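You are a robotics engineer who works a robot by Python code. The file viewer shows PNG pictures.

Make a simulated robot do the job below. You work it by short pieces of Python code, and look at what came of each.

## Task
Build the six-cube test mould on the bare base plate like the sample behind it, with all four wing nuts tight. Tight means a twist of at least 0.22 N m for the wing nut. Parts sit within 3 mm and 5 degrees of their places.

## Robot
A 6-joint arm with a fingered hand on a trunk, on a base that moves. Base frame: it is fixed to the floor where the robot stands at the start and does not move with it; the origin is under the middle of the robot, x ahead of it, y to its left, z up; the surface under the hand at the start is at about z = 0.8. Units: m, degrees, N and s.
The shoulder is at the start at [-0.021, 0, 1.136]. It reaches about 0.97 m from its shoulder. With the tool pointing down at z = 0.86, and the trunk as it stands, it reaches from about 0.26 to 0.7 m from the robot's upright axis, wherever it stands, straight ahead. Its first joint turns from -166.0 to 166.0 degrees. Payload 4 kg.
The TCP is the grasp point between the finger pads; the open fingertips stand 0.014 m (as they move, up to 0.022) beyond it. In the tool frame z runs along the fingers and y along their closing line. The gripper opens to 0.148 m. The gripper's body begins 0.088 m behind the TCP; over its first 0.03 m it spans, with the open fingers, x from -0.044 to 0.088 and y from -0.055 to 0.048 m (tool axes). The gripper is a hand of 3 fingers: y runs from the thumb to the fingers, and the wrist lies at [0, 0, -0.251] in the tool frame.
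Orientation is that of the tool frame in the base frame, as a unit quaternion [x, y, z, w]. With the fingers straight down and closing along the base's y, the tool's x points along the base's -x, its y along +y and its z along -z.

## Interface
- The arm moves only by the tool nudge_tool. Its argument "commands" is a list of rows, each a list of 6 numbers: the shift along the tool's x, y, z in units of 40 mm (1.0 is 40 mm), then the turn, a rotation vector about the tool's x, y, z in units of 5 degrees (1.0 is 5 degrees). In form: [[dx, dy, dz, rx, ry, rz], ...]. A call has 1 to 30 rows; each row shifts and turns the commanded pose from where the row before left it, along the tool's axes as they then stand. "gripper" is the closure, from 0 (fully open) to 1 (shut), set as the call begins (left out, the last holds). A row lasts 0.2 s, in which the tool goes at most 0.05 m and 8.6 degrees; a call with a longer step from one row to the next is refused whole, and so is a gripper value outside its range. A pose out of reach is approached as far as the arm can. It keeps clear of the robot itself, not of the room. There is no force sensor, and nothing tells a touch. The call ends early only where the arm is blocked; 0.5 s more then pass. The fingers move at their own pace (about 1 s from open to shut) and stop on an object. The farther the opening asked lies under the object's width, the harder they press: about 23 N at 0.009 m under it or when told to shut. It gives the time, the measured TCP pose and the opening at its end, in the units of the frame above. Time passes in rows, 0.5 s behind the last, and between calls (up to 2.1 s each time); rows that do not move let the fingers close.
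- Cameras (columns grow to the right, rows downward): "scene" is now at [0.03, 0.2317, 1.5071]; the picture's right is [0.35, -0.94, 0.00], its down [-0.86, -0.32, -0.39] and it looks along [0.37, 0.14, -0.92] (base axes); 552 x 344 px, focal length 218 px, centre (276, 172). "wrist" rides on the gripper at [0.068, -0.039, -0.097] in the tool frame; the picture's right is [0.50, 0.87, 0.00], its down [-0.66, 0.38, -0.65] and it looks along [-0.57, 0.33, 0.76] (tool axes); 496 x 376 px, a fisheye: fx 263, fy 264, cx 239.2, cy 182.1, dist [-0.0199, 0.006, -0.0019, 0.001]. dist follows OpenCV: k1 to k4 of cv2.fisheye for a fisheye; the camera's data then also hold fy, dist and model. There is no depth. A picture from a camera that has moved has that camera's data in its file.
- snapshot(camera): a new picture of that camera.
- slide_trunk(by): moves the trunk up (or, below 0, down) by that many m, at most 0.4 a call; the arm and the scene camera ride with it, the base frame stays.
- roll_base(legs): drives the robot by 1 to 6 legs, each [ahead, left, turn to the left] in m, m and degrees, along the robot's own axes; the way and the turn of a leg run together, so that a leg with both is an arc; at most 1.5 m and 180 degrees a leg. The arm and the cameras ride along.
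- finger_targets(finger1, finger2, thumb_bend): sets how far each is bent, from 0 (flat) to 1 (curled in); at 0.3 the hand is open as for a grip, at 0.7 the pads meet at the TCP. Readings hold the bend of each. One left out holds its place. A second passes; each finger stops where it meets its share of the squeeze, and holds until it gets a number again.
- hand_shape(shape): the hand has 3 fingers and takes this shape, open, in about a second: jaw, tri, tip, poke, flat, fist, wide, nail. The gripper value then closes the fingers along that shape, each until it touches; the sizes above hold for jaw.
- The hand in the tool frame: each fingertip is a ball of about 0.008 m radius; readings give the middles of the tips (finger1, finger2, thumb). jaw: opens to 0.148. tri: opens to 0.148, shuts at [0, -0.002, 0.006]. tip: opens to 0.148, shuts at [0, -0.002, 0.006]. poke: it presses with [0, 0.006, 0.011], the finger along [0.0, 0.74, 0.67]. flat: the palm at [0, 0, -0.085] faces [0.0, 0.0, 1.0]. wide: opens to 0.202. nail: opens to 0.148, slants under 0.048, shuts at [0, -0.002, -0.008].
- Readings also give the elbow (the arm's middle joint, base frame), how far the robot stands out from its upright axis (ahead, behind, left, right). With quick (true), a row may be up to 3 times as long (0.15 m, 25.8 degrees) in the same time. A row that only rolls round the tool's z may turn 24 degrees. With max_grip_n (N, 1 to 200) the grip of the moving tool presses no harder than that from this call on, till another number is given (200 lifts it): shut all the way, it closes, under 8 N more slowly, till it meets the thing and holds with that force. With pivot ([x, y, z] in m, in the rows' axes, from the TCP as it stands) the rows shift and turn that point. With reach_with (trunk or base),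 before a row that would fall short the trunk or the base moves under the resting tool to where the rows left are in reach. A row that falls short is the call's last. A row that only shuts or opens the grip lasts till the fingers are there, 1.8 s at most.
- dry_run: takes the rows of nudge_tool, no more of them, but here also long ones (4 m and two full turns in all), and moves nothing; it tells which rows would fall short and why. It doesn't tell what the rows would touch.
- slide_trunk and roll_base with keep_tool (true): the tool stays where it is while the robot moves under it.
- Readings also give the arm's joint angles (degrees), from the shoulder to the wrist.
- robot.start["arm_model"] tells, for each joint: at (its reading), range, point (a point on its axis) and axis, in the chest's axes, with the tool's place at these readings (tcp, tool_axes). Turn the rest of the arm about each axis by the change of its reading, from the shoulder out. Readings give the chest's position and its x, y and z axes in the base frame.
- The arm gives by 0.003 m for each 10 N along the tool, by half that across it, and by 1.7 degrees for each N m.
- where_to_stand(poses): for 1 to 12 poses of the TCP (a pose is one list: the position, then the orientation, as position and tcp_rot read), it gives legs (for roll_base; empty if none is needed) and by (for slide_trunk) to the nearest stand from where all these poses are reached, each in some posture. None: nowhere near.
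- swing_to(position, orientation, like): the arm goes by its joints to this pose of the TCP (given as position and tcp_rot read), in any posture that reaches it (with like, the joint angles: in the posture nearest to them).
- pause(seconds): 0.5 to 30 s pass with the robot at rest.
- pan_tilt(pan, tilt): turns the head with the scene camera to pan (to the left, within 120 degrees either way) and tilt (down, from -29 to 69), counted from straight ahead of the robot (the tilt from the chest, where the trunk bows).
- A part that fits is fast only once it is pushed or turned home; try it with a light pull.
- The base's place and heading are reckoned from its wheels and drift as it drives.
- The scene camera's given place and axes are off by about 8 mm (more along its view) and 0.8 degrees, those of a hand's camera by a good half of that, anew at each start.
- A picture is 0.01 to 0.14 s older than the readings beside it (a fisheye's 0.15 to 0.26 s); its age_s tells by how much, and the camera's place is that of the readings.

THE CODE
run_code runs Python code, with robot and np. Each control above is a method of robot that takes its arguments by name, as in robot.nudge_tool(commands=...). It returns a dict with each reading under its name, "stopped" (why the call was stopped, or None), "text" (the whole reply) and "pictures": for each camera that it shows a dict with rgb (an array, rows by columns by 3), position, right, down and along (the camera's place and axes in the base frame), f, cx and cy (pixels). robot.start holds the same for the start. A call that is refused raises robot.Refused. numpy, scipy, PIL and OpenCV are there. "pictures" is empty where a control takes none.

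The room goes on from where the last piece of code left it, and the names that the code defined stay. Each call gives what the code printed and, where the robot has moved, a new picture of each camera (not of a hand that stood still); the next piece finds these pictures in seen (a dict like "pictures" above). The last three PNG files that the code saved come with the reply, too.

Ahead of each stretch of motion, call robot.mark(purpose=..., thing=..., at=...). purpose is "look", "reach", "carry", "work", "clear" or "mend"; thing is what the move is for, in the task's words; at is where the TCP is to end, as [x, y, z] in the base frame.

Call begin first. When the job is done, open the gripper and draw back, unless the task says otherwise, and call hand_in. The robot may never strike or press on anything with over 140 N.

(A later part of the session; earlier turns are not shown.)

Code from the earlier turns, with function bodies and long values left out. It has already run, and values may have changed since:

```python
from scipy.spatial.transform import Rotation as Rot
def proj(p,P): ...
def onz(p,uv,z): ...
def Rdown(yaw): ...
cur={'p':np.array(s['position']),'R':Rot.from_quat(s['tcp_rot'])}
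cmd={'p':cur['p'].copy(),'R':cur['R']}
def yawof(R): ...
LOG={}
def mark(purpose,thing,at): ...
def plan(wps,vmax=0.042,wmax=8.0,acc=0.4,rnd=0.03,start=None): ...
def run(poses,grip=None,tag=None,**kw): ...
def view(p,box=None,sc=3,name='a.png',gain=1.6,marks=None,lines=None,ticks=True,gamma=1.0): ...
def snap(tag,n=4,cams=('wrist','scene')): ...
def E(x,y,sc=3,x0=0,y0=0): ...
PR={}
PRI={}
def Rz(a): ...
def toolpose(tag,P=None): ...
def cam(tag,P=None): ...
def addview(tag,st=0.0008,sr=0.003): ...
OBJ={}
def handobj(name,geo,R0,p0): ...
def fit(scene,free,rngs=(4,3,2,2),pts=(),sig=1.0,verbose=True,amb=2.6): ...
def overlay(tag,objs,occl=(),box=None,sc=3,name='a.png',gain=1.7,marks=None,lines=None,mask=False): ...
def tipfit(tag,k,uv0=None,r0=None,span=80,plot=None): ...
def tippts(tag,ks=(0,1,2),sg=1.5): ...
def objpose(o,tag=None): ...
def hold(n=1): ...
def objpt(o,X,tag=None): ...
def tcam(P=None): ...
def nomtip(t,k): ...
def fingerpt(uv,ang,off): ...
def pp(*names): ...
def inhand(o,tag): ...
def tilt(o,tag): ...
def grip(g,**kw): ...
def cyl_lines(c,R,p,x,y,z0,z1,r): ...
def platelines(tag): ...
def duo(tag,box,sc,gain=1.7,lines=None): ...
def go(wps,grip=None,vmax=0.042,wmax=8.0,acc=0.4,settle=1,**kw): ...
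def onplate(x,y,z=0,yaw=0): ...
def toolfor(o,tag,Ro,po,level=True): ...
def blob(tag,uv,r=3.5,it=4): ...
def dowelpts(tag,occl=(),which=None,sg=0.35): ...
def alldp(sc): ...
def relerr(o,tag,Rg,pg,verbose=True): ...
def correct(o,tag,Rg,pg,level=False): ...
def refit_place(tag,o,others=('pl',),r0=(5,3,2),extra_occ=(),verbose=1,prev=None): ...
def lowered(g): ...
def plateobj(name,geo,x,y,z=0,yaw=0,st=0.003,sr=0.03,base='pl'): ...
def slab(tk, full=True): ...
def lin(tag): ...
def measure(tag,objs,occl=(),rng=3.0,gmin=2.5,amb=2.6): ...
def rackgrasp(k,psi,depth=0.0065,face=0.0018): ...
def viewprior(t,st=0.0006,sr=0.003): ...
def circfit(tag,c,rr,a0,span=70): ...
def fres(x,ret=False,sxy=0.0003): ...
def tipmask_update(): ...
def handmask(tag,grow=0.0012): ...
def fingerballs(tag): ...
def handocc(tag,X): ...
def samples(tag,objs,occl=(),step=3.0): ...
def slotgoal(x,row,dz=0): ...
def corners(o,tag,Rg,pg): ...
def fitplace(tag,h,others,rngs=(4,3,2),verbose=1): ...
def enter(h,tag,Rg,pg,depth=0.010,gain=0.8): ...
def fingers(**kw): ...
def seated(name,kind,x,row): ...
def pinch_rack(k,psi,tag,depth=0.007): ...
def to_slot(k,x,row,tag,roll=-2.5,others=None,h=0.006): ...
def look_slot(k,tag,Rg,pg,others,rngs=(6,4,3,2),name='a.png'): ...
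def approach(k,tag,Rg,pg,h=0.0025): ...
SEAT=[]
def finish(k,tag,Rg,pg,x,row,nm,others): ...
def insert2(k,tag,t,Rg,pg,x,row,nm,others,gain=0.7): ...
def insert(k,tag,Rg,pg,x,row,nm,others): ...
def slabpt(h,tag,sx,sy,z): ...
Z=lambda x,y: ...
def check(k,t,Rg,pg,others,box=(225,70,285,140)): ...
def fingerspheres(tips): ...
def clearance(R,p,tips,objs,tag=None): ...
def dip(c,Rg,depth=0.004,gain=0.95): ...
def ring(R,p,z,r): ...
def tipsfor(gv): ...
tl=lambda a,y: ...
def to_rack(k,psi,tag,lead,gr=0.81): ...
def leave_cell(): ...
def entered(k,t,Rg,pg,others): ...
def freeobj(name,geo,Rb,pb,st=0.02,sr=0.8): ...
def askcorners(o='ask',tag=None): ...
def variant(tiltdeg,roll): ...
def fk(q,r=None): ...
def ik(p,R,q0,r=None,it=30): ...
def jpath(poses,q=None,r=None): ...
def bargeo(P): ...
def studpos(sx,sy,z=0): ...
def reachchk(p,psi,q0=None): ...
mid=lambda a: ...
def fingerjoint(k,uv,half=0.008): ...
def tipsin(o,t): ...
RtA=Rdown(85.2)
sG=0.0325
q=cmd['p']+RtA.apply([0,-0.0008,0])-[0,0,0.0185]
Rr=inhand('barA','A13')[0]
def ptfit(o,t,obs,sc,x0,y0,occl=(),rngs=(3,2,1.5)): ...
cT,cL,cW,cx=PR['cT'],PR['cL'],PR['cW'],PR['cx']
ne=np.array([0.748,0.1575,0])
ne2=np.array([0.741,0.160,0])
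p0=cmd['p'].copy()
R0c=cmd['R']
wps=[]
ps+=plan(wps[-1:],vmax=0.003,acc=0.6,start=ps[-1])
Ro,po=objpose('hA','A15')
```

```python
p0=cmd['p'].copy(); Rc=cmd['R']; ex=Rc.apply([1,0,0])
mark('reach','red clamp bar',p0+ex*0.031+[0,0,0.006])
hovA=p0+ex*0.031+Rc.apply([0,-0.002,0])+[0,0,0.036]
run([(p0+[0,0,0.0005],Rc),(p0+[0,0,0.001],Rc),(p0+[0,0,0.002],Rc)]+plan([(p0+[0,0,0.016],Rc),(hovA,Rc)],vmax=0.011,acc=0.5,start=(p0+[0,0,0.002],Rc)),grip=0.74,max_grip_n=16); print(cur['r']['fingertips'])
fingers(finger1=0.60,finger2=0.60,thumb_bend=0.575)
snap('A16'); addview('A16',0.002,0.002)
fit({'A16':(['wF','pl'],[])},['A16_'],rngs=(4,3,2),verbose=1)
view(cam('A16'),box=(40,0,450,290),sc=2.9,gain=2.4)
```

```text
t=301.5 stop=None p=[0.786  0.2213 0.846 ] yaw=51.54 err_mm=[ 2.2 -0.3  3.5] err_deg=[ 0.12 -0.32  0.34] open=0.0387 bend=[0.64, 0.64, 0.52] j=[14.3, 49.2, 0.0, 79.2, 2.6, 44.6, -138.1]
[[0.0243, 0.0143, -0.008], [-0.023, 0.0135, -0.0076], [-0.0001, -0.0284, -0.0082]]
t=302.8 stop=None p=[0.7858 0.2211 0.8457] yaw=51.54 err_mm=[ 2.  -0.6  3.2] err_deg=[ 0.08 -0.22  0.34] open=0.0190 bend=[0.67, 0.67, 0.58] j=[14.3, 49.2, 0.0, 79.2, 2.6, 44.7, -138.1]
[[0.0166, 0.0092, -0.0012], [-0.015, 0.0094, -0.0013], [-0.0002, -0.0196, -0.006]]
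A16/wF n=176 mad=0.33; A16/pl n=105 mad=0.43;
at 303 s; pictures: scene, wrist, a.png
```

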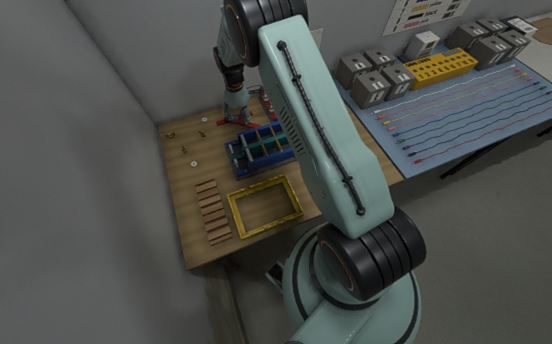

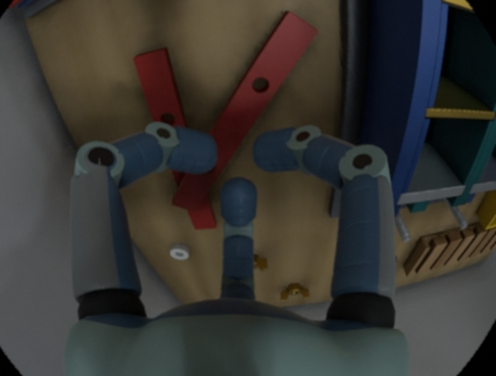

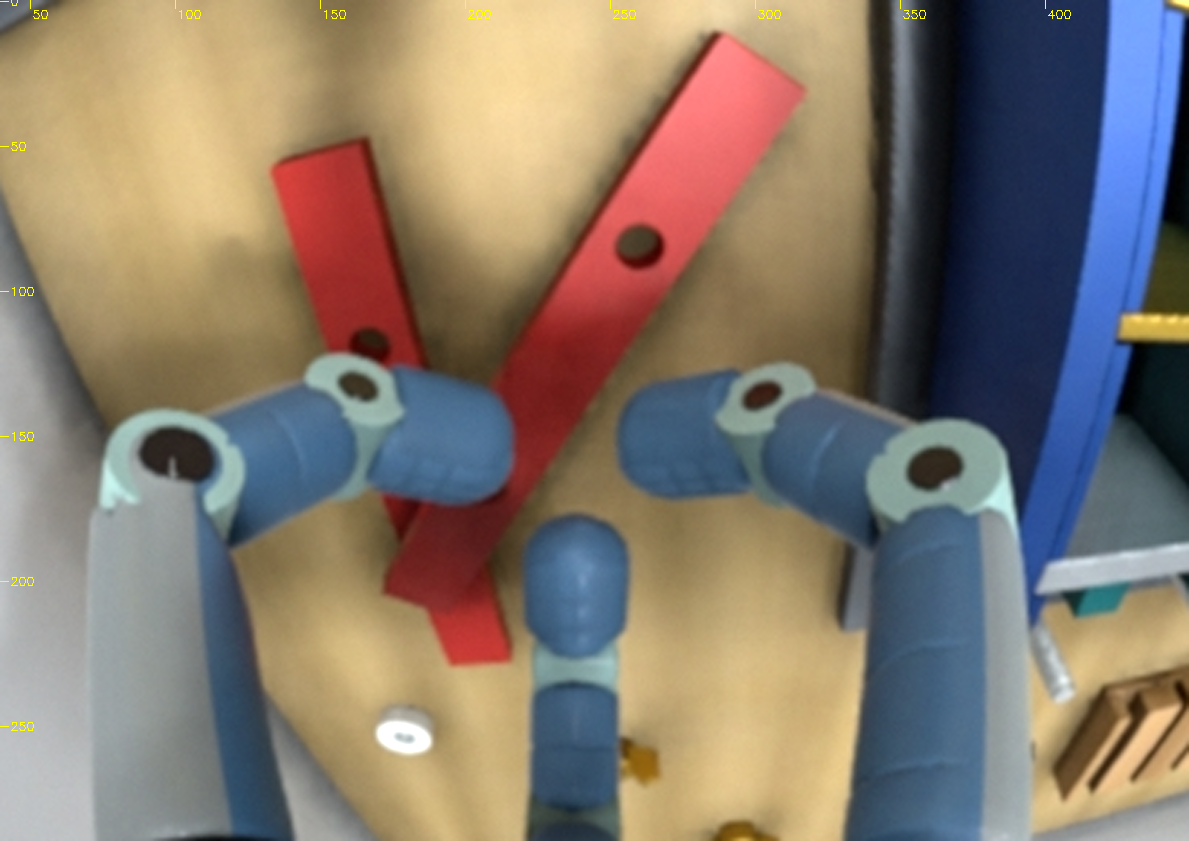

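```python
del OBJ['barA']
freeobj('pA','bar',Rot.from_euler('ZYX',[50,-3.3,-4],degrees=True).as_matrix(),np.array([0.789,0.222,0.805]),st=0.008,sr=0.06); PRI['pA_rx']=(0,0.02); PRI['pA_tz']=(0,0.0015); PRI['pA_ry']=(0,0.015)
ptfit('pA','A16',[((-cx,0,cT),(639,247),1),((-cL,-cW,cT),(722,32),1),((-cL,cW,cT),(806,92),1),((cL,-cW,cT),(385,592),1)],2.9,40,0)
fit({'A16':(['barB'],['pA'])},['barB_'],rngs=(3,2),verbose=True)
Ro,po=objpose('pA'); print(po,Rot.from_matrix(Ro).as_euler('ZYX',degrees=True))
RtA=Rot.from_matrix(Ro@Rz(-np.pi/2)@Rdown(90).as_matrix()@Rz(0)) if False else Rot.from_matrix(Ro)*Rdown(0)
print(yawof(RtA),RtA.apply([0,0,1]))
gA=po+Ro@np.array([0,0,0.0042])-RtA.apply([0,-0.0065,0.0075]); offA=np.array([0.0018,-0.0004,0.0025]); print(gA)
go([(gA-offA+[0,0,0.02],RtA)],vmax=0.004,wmax=2,acc=0.4,settle=2); print(cur['r']['fingertips'])
snap('A17'); addview('A17',0.002,0.002)
fit({'A17':(['wF','pl','barB','pA'],[])},['A17_'],rngs=(4,3,2),verbose=1); tipsin('pA','A17'); print(toolpose('A17')[1]-cmd['p'])
overlay('A17',['wF','pA','barB'],name='a.png',box=(40,0,450,290),sc=2.9,gain=2.4)
```

```text
A16/pA n=169 mad=0.21; pts [ 0.4 -0.3 -0.1  0.6 -0.  -0.  -1.   0.7]
pA_tx=-1.71(0.22), pA_rx=-0.93(0.80), pA_ty=-3.06(0.24), pA_ry=0.30(0.40), pA_tz=-0.76(0.55), pA_rz=1.46(0.19)
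A16/barB n=140 mad=0.17; 
barB_u=829.40(0.11), barB_v=239.12(0.38), barB_a=89.58(0.11)
[0.7903 0.2187 0.8044] [51.4338 -2.8893 -5.0046]
51.18090041847092 [ 0.0995 -0.0151 -0.9949]
[0.7841 0.223  0.8154]
t=304.3 stop=None p=[0.784  0.222  0.8356] yaw=51.22 err_mm=[ 1.7 -1.4  2.7] err_deg=[-0.09 -0.11  0.04] open=0.0358 bend=[0.6, 0.6, 0.57] j=[13.4, 47.4, 0.0, 85.8, 0.1, 34.5, -135.4]
[[0.0228, 0.0132, 0.0062], [-0.0224, 0.0132, 0.0057], [-0.0002, -0.032, 0.0055]]
A17/wF n=169 mad=0.32; A17/pl n=84 mad=0.22; A17/barB n=136 mad=0.20; A17/pA n=224 mad=0.39; 
tips in object frame [array([-21.1,  18.2,  24.4]), array([24.1, 18.3, 24.8]), array([  2. , -27. ,  24.9])]
[0.0022 0.0003 0.0014]
at 304 s; pictures: scene, wrist, a.png
```

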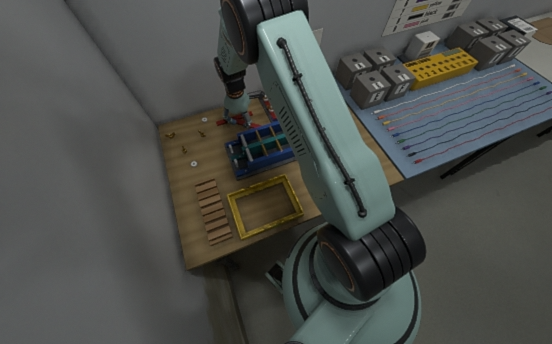

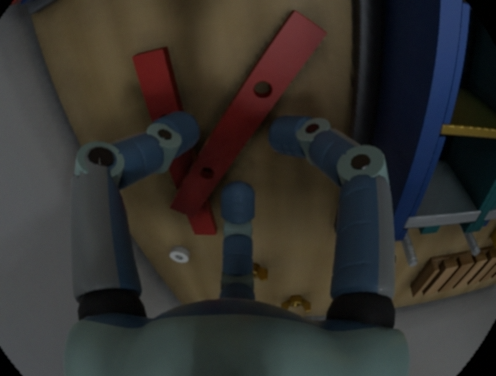

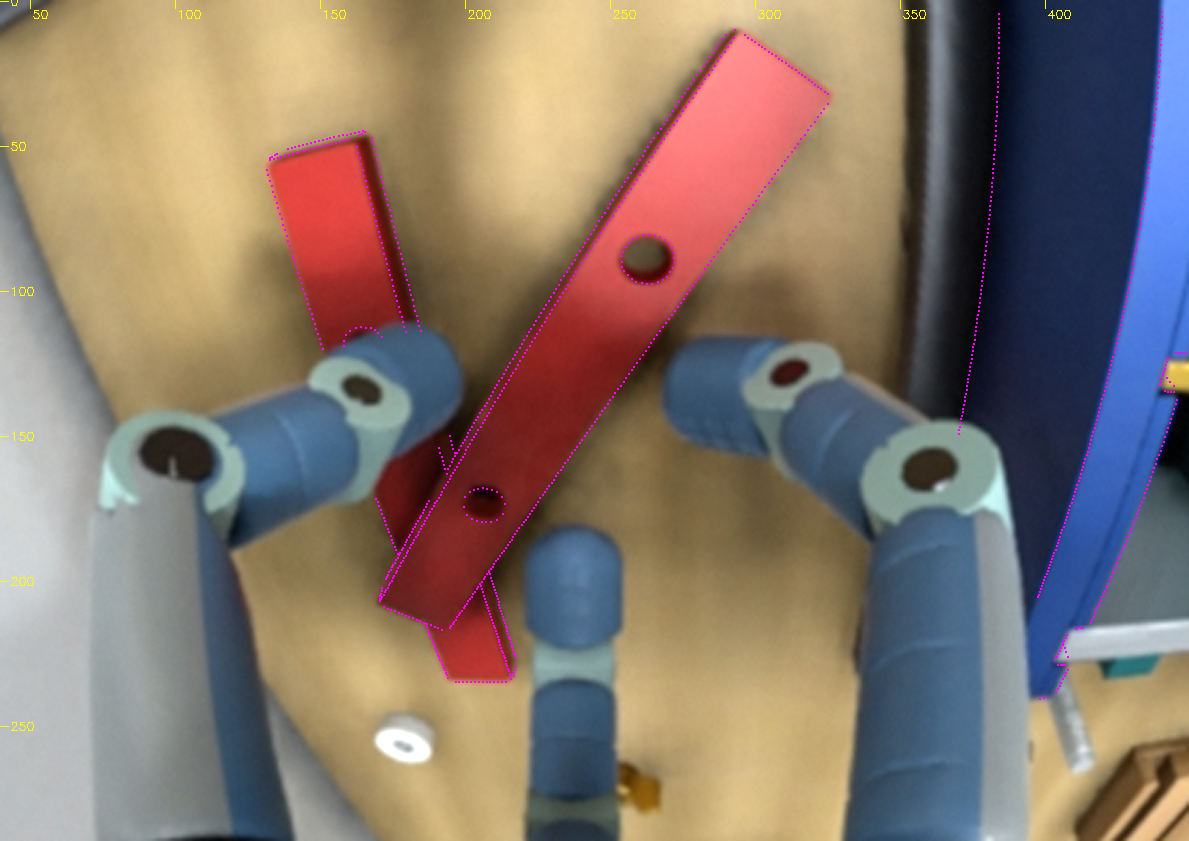

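```python
R,p=toolpose('A17'); off=p-cmd['p']; off[2]=0.0022
Rt=Rdown(51.3); Rt=Rot.from_rotvec(Rt.apply([1,0,0])*np.radians(4.5))*Rt; assert Rt.apply([0,1,0])[2]<0
Ro,po=objpose('pA'); fm=po+Ro@np.array([0,0.0188,0.005]); fm[2]=0.8084
q=fm-Rt.apply([0,0.0132,0.006])-off; print(q-cmd['p'])
run(plan([(q+[0,0,0.008],Rt),(q,Rt)],vmax=0.005,wmax=1.5,acc=0.45)+[(q,Rt)]); print(cur['r']['fingertips'])
fingers(thumb_bend=0.72)
run(hold(4)); print(cur['r']['fingertips'])
snap('A18'); addview('A18',0.002,0.002)
fit({'A18':(['wF','pl','barB'],['pA'])},['A18_'],rngs=(4,3,2),verbose=1)
Rr,pr=inhand('pA','A18'); handobj('hA','bar',Rr,pr+[0,0.002,0])
for k in 'xyz': PRI['hA_r'+k]=(0,0.04)
fit({'A18':(['hA'],[])},['hA_'],rngs=(6,4,3,2),verbose=True); tilt('hA','A18'); tipsin('hA','A18')
overlay('A18',['wF','hA'],name='a.png',box=(40,0,450,290),sc=2.9,gain=2.4)
```

```text
[ 0.0007 -0.0011 -0.0197]
t=306.0 stop=None p=[0.7848 0.2214 0.8165] yaw=51.45 err_mm=[ 1.8 -0.9  3.3] err_deg=[-0.08  0.04  0.14] open=0.0355 bend=[0.6, 0.6, 0.57] j=[12.7, 50.8, 0.0, 82.1, -2.8, 37.3, -132.6]
[[0.0228, 0.0132, 0.0062], [-0.0224, 0.0132, 0.0057], [-0.0002, -0.032, 0.0055]]
t=307.2 stop=None p=[0.7855 0.2207 0.8178] yaw=51.45 err_mm=[ 2.6 -1.5  4.6] err_deg=[0.02 0.08 0.14] open=0.0235 bend=[0.59, 0.59, 0.68] j=[12.8, 50.7, 0.0, 82.1, -2.8, 37.3, -132.7]
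[[0.0232, 0.0165, 0.0066], [-0.0237, 0.017, 0.0065], [0.0001, -0.0158, 0.0076]]
t=308.2 stop=None p=[0.7839 0.2217 0.817 ] yaw=51.45 err_mm=[ 1.  -0.6  3.8] err_deg=[-0.08  0.04  0.14] open=0.0235 bend=[0.6, 0.6, 0.68] j=[12.7, 50.7, 0.0, 82.1, -2.8, 37.3, -132.6]
[[0.0224, 0.0142, 0.0056], [-0.0232, 0.0141, 0.0062], [-0.0001, -0.0163, 0.0094]]
A18/wF n=176 mad=0.21; A18/pl n=78 mad=0.25; A18/barB n=147 mad=0.16; 
A18/hA n=199 mad=0.17; 
hA_tx=0.34(0.26), hA_rx=0.47(0.98), hA_ty=-1.04(0.25), hA_ry=0.09(0.39), hA_tz=11.39(0.50), hA_rz=-0.60(0.15)
hA world p [786.6 221.7 804.5] yaw,pitch,roll [52.05 -2.75 -5.48] in hand [ 0.3 -1.  11.4]
tips in object frame [array([-21.6,  15.3,   7.2]), array([23.9, 14.9,  4.3]), array([  0.4, -15.3,   1.7])]
at 308 s; pictures: scene, wrist, a.png
```

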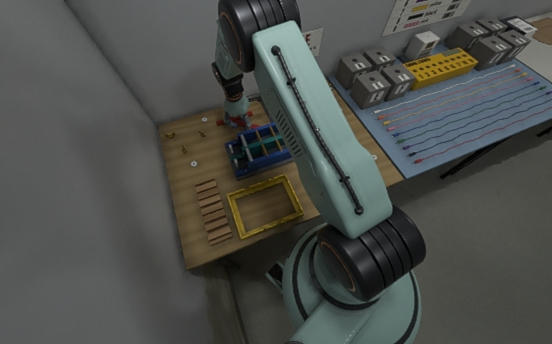

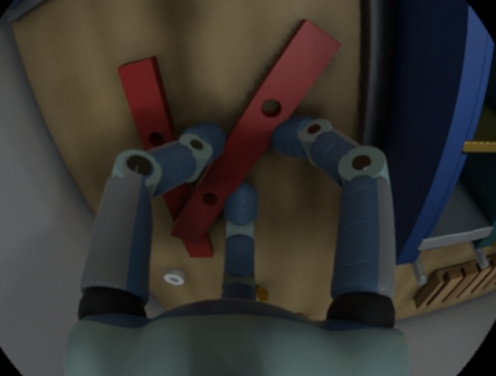

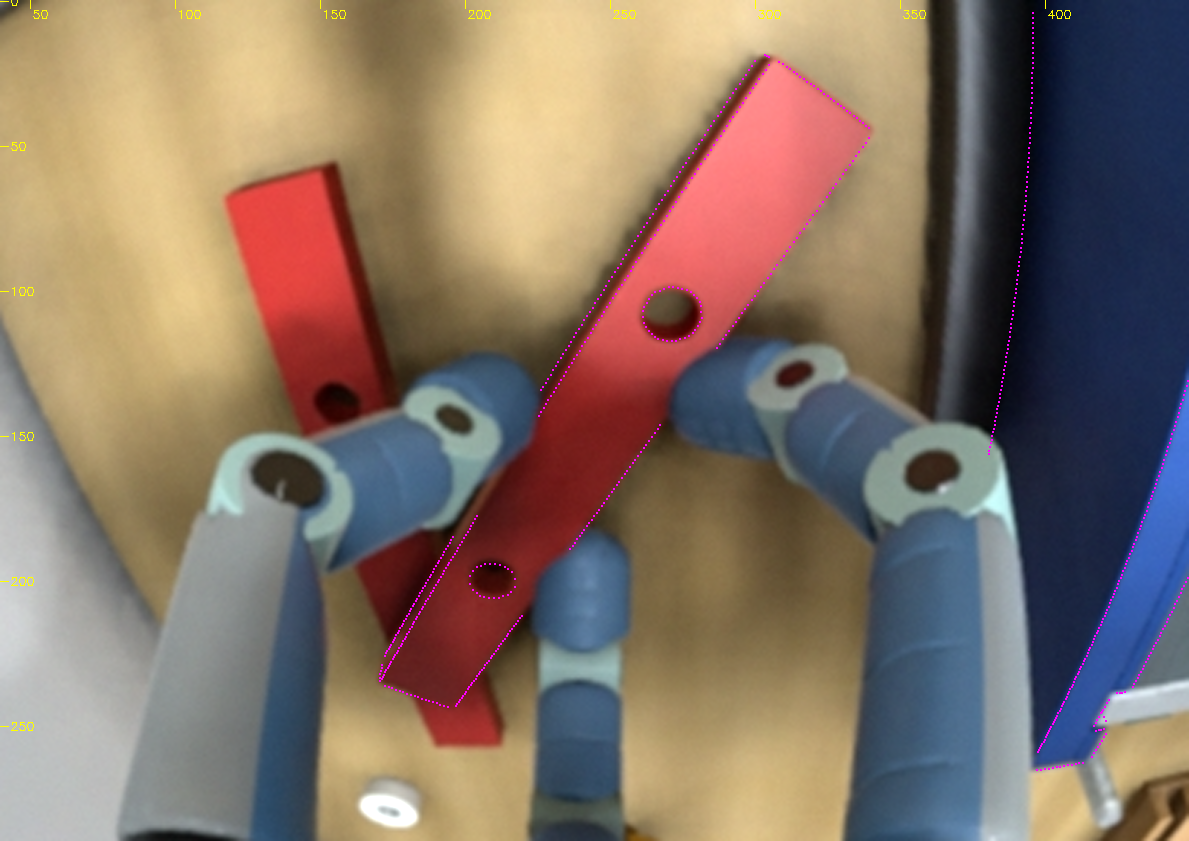

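```python
gR=onplate(PR['sx'],0,PR['hf'])
print(gR)
mark('carry','red clamp bar',gR[1]+[0,0,0.011])
go([(cmd['p']+[0,0,0.03],cmd['R'])],vmax=0.008,acc=0.4,settle=2)
snap('A19'); addview('A19')
fit({'A19':(['hA','barB'],[])},['hA_','A19_'])
tilt('hA','A19'); tipsin('hA','A19')
overlay('A19',['hA','barB'],sc=2)
```

```text
(array([[-0.0191,  0.9998,  0.    ],
       [-0.9998, -0.0191,  0.    ],
       [ 0.    ,  0.    ,  1.    ]]), array([0.6291, 0.0272, 0.8216]))
t=309.9 stop=None p=[0.7851 0.2224 0.8456] yaw=51.45 err_mm=[2.1 0.1 2.4] err_deg=[0.02 0.08 0.14] open=0.0242 bend=[0.6, 0.6, 0.68] j=[12.8, 47.6, 0.0, 83.0, -2.6, 39.5, -132.8]
A19/hA n=211 mad=0.15; A19/barB n=118 mad=0.13; 
hA_tx=0.08(0.16), hA_rx=-1.87(0.97), hA_ty=-1.93(0.20), hA_ry=-0.84(0.30), hA_tz=12.33(0.37), hA_rz=0.44(0.12), A19_tx=-0.73(0.27), A19_ty=-0.85(0.44), A19_tz=-0.70(0.51), A19_rx=-0.03(0.15), A19_ry=0.04(0.17), A19_rz=-0.06(0.14)
hA world p [787.5 221.6 831.8] yaw,pitch,roll [51.08 -3.85 -3.31] in hand [ 0.1 -1.9 12.3]
tips in object frame [array([-22. ,  16. ,   7.9]), array([23.8, 15.2,  4.3]), array([  0.6, -14.3,   3.2])]
at 310 s; pictures: scene, wrist, a.png
```

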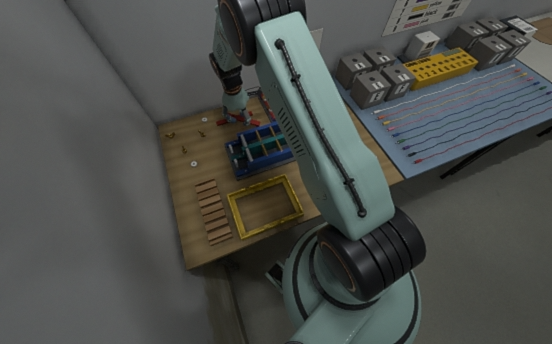

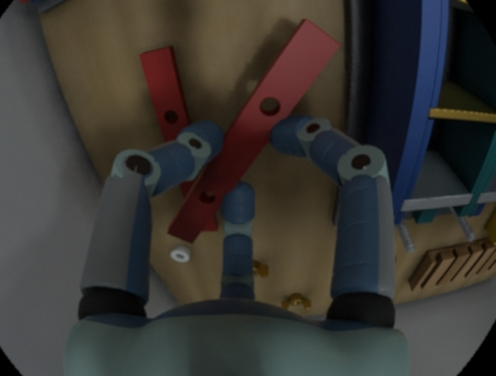

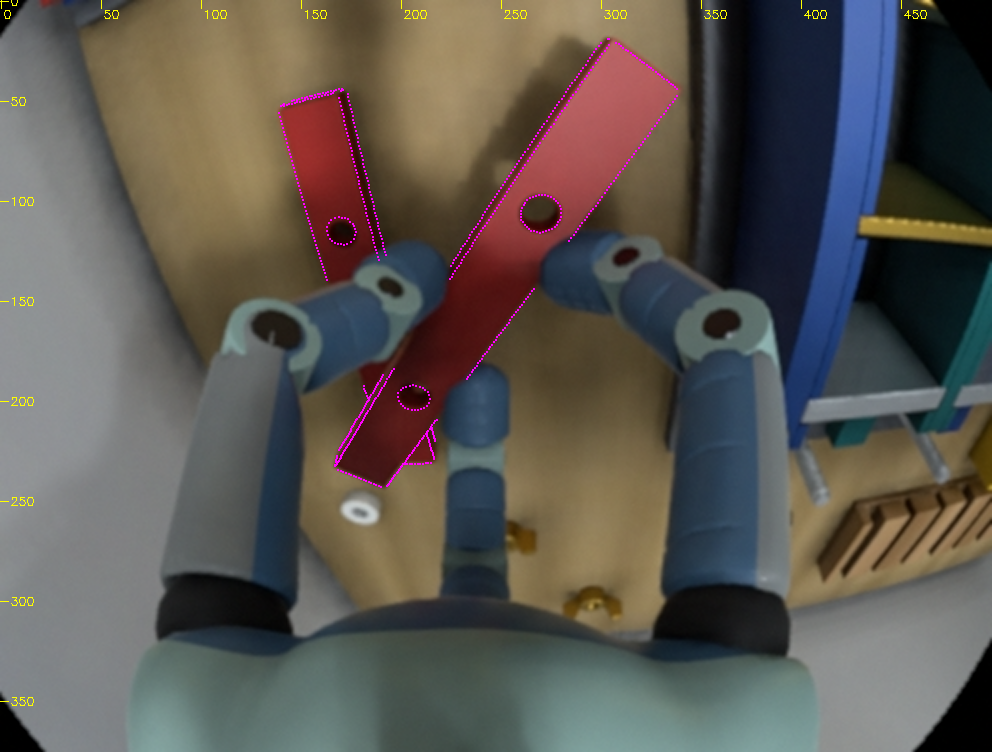

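```python
gR=onplate(PR['sx'],0,PR['hf'],90)
pt,Rt=toolfor('hA','A19',*gR)
print(pt,Rt.as_euler('ZYX',degrees=True),yawof(Rt))
others=['wN','wM','wF']+SEAT
tips=LOG['A19']['r']['fingertips']
c=clearance(Rt.as_matrix(),pt,tips,others); print({k:v for k,v in c.items() if v<15})
def studclear(R,p,tips):
    res={}
    for k,X,r in fingerspheres(tips):
        w=p+R@X
        for sx in(-1,1):
            for sy in(-1,1):
                s=studpos(sx,sy); z=np.clip(w[2],s[2],s[2]+PR['sh']); d=np.linalg.norm(w-[s[0],s[1],z])-r-0.003
                res[(k,sx,sy)]=min(res.get((k,sx,sy),9),d)
    return {k:round(v*1000,1) for k,v in res.items() if v<0.02}
print(studclear(Rt.as_matrix(),pt,tips))
print(reachchk(pt,-1))
```

```text
[0.63   0.0294 0.8338] [ 179.5575   -3.8141 -178.8113] -0.36341654588062405
{('wN', 0): np.float64(12.0), ('wM', 0): np.float64(7.8), ('wM', 1): np.float64(7.6), ('wM', 2): np.float64(-4.0), ('wF', 1): np.float64(4.9), ('sN3', 0): np.float64(11.8), ('sF3', 1): np.float64(9.8)}
{(0, 1, -1): np.float64(7.7), (1, 1, 1): np.float64(6.2)}
(array([  36.4,   38. ,    0. ,  111.3,    9.6,   25.4, -114.5]), np.float64(0.0))
at 310 s; pictures: none, as the robot has not moved
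```

```python
err=np.array([0.0012,-0.0002,0.0018])
pa=pt-err+[0,0,0.0435]   # bar bottom at 0.865
R0_=cmd['R']; 
def slerp(Ra,Rb,a): return Ra*Rot.from_rotvec((Ra.inv()*Rb).as_rotvec()*a)
w=[(np.array([0.778,0.218,0.875]),slerp(R0_,Rt,0.03)),(np.array([0.762,0.200,0.892]),slerp(R0_,Rt,0.15)),(np.array([0.72,0.145,0.896]),slerp(R0_,Rt,0.5)),(np.array([pa[0]+0.012,pa[1]+0.02,0.893]),slerp(R0_,Rt,0.95)),(pa+[0,0,0.008],Rt),(pa,Rt)]
ps=plan(w,vmax=0.018,wmax=4.5,acc=0.25); print(len(ps)); print(jpath(ps)[::4].round(1))
run(ps+[ps[-1]]*2)
snap('A20'); addview('A20')
fit({'A20':(['hA','wN','wM','wF','pl'],others)},['hA_','A20_'])
tilt('hA','A20'); tipsin('hA','A20'); relerr('hA','A20',*gR)
overlay('A20',['hA'],sc=2,lines=platelines('A20'))
```

```text
20
[[  12.9   47.1    0.    83.6   -2.6   39.4 -132.5    0. ]
 [  14.8   40.7    0.    88.3   -2.1   42.1 -127.7    0. ]
 [  20.1   36.9    0.    95.8   -0.8   40.9 -117.     0. ]
 [  26.5   33.9    0.   103.     1.    38.6 -111.5    0. ]
 [  33.8   32.4    0.   108.4    2.8   36.7 -108.     0. ]]
t=314.4 stop=None p=[0.6306 0.0288 0.878 ] yaw=-0.16 err_mm=[ 1.8 -0.7  2.5] err_deg=[-0.06 -0.23  0.21] open=0.0242 bend=[0.59, 0.6, 0.68] j=[35.5, 33.7, 0.0, 109.0, 3.3, 34.9, -108.7]
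A20/hA n=194 mad=0.19; A20/wN n=178 mad=0.21; A20/wM n=108 mad=0.39; A20/wF n=64 mad=0.15; A20/pl n=176 mad=0.48; 
hA_tx=0.04(0.25), hA_rx=-2.75(1.45), hA_ty=-1.70(0.17), hA_ry=-1.26(0.33), hA_tz=13.13(0.43), hA_rz=0.77(0.19), A20_tx=0.41(0.14), A20_ty=-0.82(0.19), A20_tz=-1.39(0.25), A20_rx=-0.07(0.10), A20_ry=0.01(0.11), A20_rz=-0.08(0.06)
hA world p [630.8  27.4 864.2] yaw,pitch,roll [-1.41 -0.65  0.87] in hand [ 0.  -1.7 13.1]
tips in object frame [array([-23.1,  15.7,   7.3]), array([23.8, 15.3,  4.7]), array([  0.9, -16.3,   4.5])]
off goal (mm) [ 1.7   0.27 42.61] yaw,pitch,roll [-0.32 -0.65  0.87] | in hand [ 0.  -1.7 13.1]
at 314 s; pictures: scene, wrist, a.png
```

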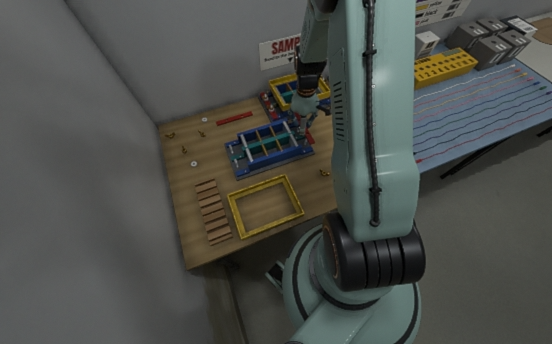

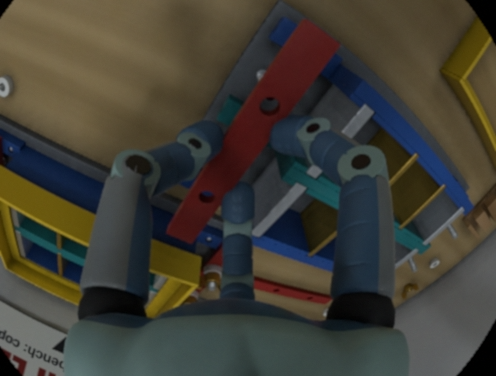

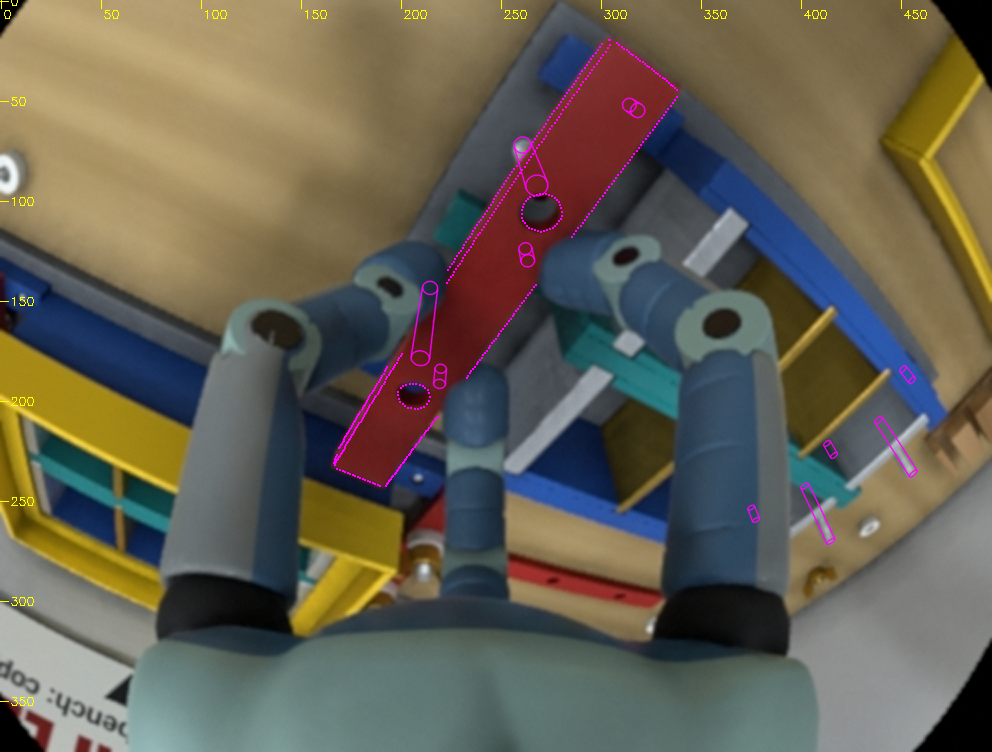

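```python
pc,Rc=correct('hA','A20',gR[0],gR[1]+[0,0,0.0355])
print(pc,yawof(Rc))
go([(pc,Rc)],vmax=0.006,settle=2)
snap('A21'); addview('A21')
fit({'A21':(['hA','wN','wM','wF','pl'],others)},['hA_','A21_'])
tilt('hA','A21'); relerr('hA','A21',*gR)
overlay('A21',['hA'],sc=4,box=(150,0,380,250),lines=platelines('A21'))
view(cam('A21'),box=(180,60,320,220),sc=6,name='b.png',gain=2)
```

```text
[0.6271 0.0293 0.8684] -0.04297735340395504
t=315.5 stop=None p=[0.6283 0.0294 0.8706] yaw=-0.16 err_mm=[1.2 0.1 2.2] err_deg=[-0.06 -0.23 -0.11] open=0.0242 bend=[0.59, 0.6, 0.68] j=[35.6, 34.2, 0.0, 109.5, 3.4, 33.8, -108.8]
A21/hA n=203 mad=0.20; A21/wN n=184 mad=0.23; A21/wM n=121 mad=0.34; A21/wF n=65 mad=0.17; A21/pl n=167 mad=0.42; 
hA_tx=-0.00(0.26), hA_rx=-3.10(1.38), hA_ty=-1.66(0.17), hA_ry=-1.29(0.33), hA_tz=13.19(0.44), hA_rz=0.75(0.19), A21_tx=-0.66(0.13), A21_ty=-0.24(0.18), A21_tz=0.12(0.24), A21_rx=0.06(0.09), A21_ry=-0.05(0.10), A21_rz=-0.12(0.05)
hA world p [627.9  27.4 858. ] yaw,pitch,roll [-1.39 -0.76  1.2 ] in hand [-0.  -1.7 13.2]
off goal (mm) [-1.25  0.14 36.39] yaw,pitch,roll [-0.3  -0.76  1.2 ] | in hand [-0.  -1.7 13.2]
at 316 s; pictures: scene, wrist, a.png, b.png
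```

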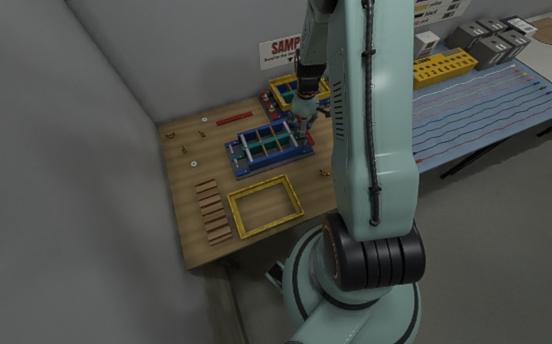

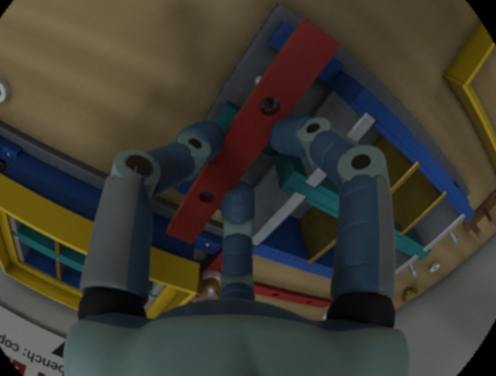

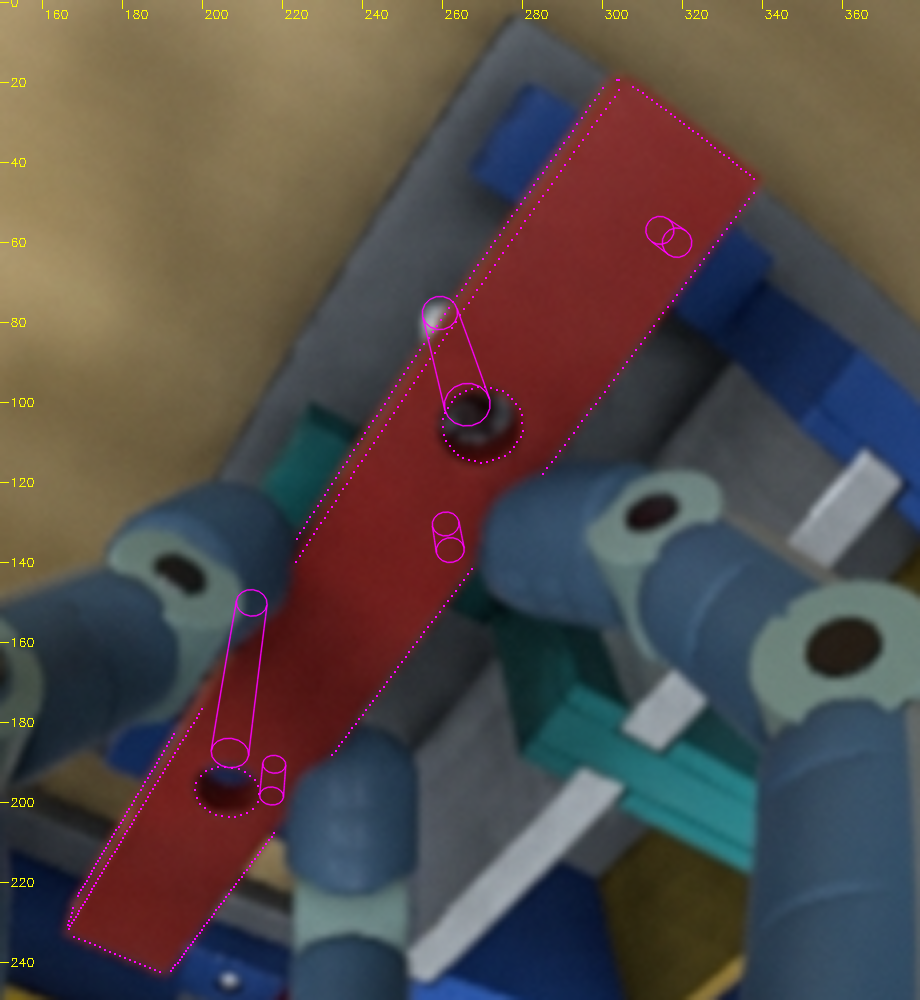

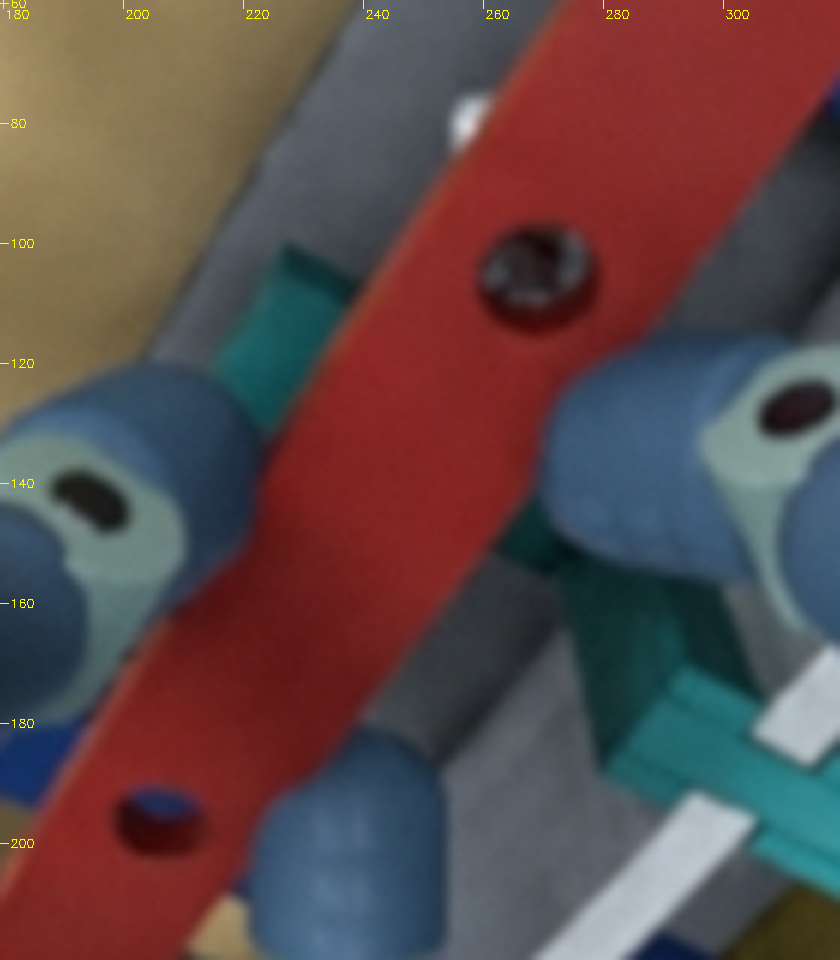

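```python
c=cam('A21'); Ro,po=objpose('hA','A21')
for s in(-1,1):
    for z in (0.008,0,-0.0023):
        print(s,z,proj(c,po+Ro@[s*PR['cx'],0,z]).round(1))
s_=onz(c,np.array([267.7,102.8]),0.8557); print(s_*1000, studpos(1,-1,0.046)*1000, (po+Ro@[-PR['cx'],0,-0.0023])*1000)
L=[po+(np.c_[np.cos(np.linspace(0,6.283,30))*PR['cr']-PR['cx'],np.sin(np.linspace(0,6.283,30))*PR['cr'],np.full(30,z)])@Ro.T for z in(0,0.008)]
view(c,box=(248,85,290,125),sc=20,name='b.png',gain=3.0,lines=L+cyl_lines(c,np.eye(3),s_,0,0,-0.001,0,0.003))
view(c,box=(248,85,290,125),sc=20,name='a.png',gain=3.0)
```

```text
-1 0.008 [270.1 105.6]
-1 0 [268.5 100.3]
-1 -0.0023 [268.1  98.9]
1 0.008 [206.1 197.5]
1 0 [207.4 189.2]
1 -0.0023 [207.8 186.9]
[596.2296  29.0675 855.7   ] [595.6134  27.8272 855.6783] [594.4077  28.2161 855.2321]
at 316 s; pictures: b.png, a.png
```

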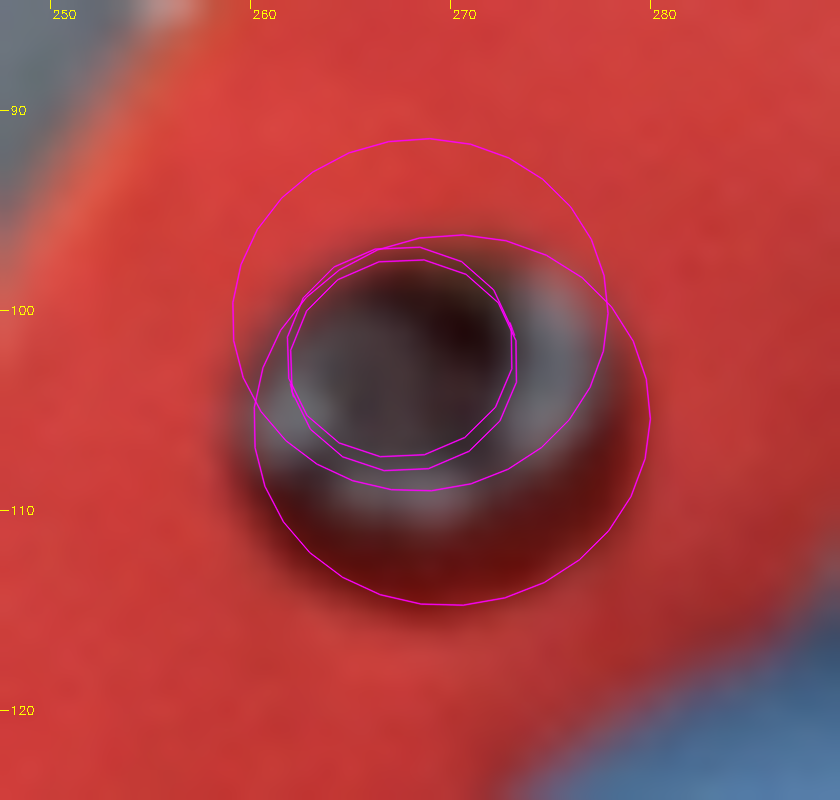

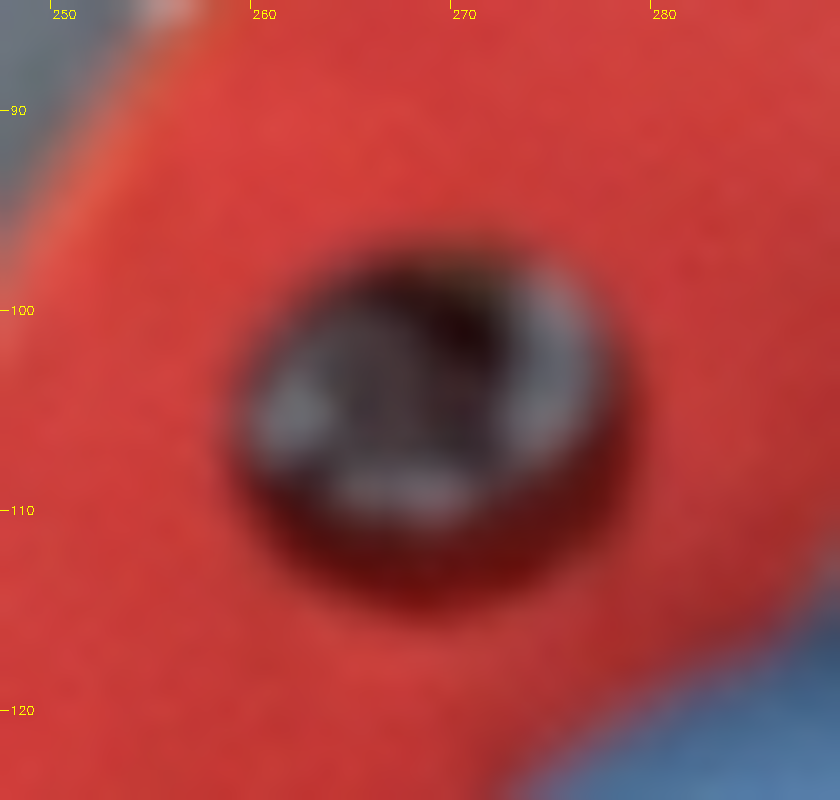

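```python
p1=cmd['p']+[0.0014,0,-0.001]
go([(p1,cmd['R']),(p1+[0,0,-0.008],cmd['R'])],vmax=0.0025,settle=2)
snap('A22'); addview('A22')
fit({'A22':(['hA','wN','wM','wF','pl'],others)},['hA_','A22_'])
tilt('hA','A22'); relerr('hA','A22',*gR)
view(cam('A22'),box=(150,0,380,250),sc=4,name='b.png',gain=2)
```

```text
t=317.2 stop=None p=[0.6301 0.0296 0.8607] yaw=-0.16 err_mm=[1.6 0.3 1.3] err_deg=[-0.06 -0.23 -0.11] open=0.0243 bend=[0.59, 0.6, 0.68] j=[35.4, 35.6, 0.0, 109.0, 3.5, 32.9, -108.8]
A22/hA n=207 mad=0.20; A22/wN n=190 mad=0.22; A22/wM n=132 mad=0.30; A22/wF n=67 mad=0.15; A22/pl n=174 mad=0.42; 
hA_tx=0.53(0.16), hA_rx=-3.34(1.49), hA_ty=-1.75(0.16), hA_ry=-1.64(0.37), hA_tz=13.03(0.38), hA_rz=0.78(0.21), A22_tx=-0.57(0.12), A22_ty=-0.62(0.18), A22_tz=-0.08(0.22), A22_rx=0.03(0.09), A22_ry=-0.12(0.10), A22_rz=-0.13(0.05)
hA world p [629.1  27.7 847.9] yaw,pitch,roll [-1.4  -1.03  1.49] in hand [ 0.5 -1.7 13. ]
off goal (mm) [-0.04  0.52 26.27] yaw,pitch,roll [-0.31 -1.03  1.49] | in hand [ 0.5 -1.7 13. ]
at 317 s; pictures: scene, wrist, b.png
```

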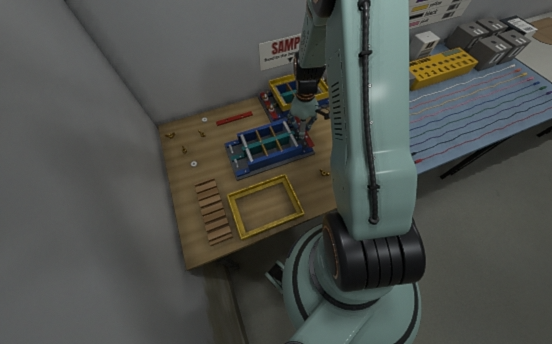

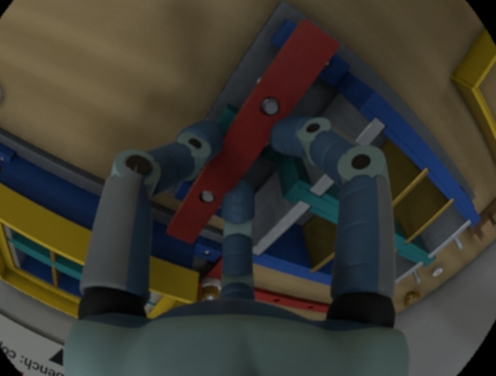

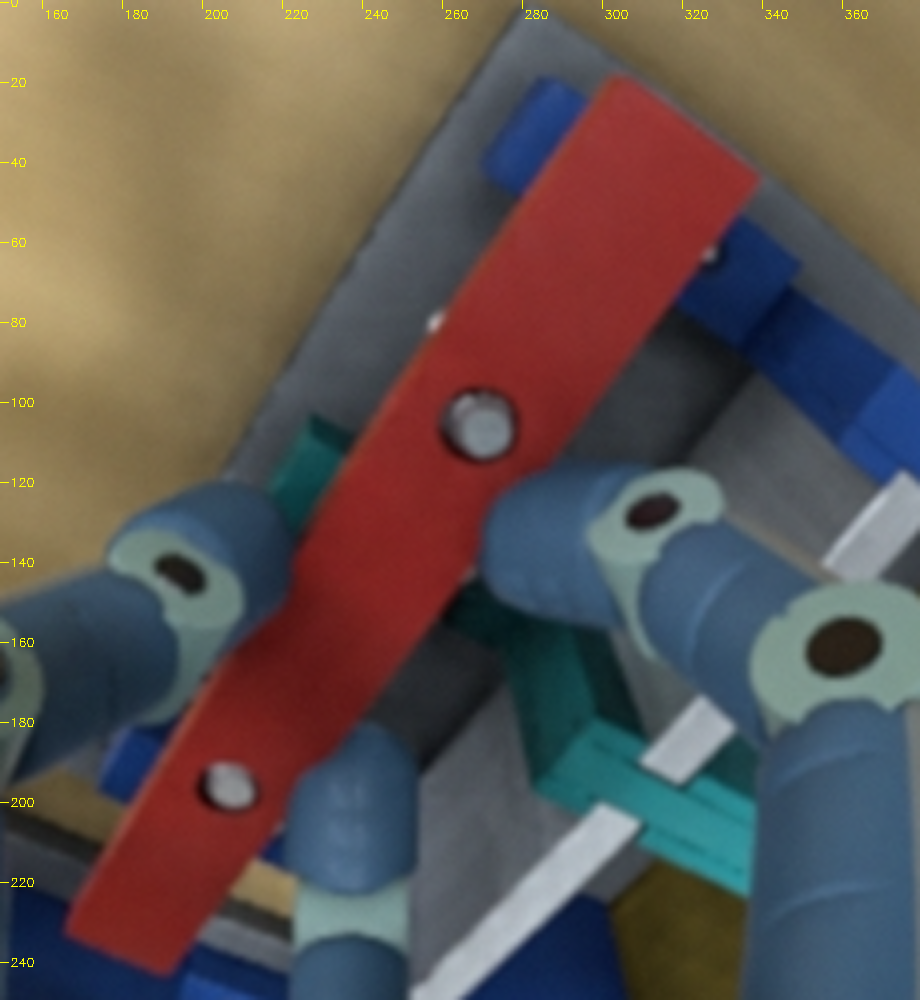

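```python
p1=cmd['p']+[0.0,-0.001,-0.0240]
go([(p1,cmd['R'])],vmax=0.006,settle=2)
snap('A23'); addview('A23')
fit({'A23':(['hA','wN','wM','wF','pl'],others)},['hA_','A23_'])
tilt('hA','A23'); relerr('hA','A23',*gR); tipsin('hA','A23')
overlay('A23',['hA'],sc=4,box=(150,0,380,250),lines=platelines('A23'))
```

```text
t=318.9 stop=None p=[0.6311 0.0282 0.8379] yaw=-0.27 err_mm=[ 2.6 -0.1  2.5] err_deg=[ 0.05 -0.24 -0.23] open=0.0241 bend=[0.59, 0.6, 0.68] j=[35.3, 38.6, 0.0, 108.4, 3.8, 30.4, -109.1]
A23/hA n=168 mad=0.19; A23/wN n=211 mad=0.23; A23/wM n=164 mad=0.32; A23/wF n=91 mad=0.27; A23/pl n=188 mad=0.31; 
hA_tx=0.64(0.15), hA_rx=-2.04(1.38), hA_ty=-0.92(0.16), hA_ry=-2.22(0.40), hA_tz=13.06(0.39), hA_rz=0.87(0.20), A23_tx=-0.31(0.09), A23_ty=-0.86(0.14), A23_tz=-0.09(0.18), A23_rx=0.04(0.08), A23_ry=-0.10(0.08), A23_rz=-0.08(0.05)
hA world p [629.9  27.6 825.2] yaw,pitch,roll [-1.42 -1.69  0.19] in hand [ 0.6 -0.9 13.1]
off goal (mm) [0.82 0.38 3.61] yaw,pitch,roll [-0.32 -1.69  0.19] | in hand [ 0.6 -0.9 13.1]
tips in object frame [array([-23.1,  14.4,   7.2]), array([23.5, 15.8,  4.1]), array([  1.4, -15.9,   4.5])]
at 319 s; pictures: scene, wrist, a.png
```

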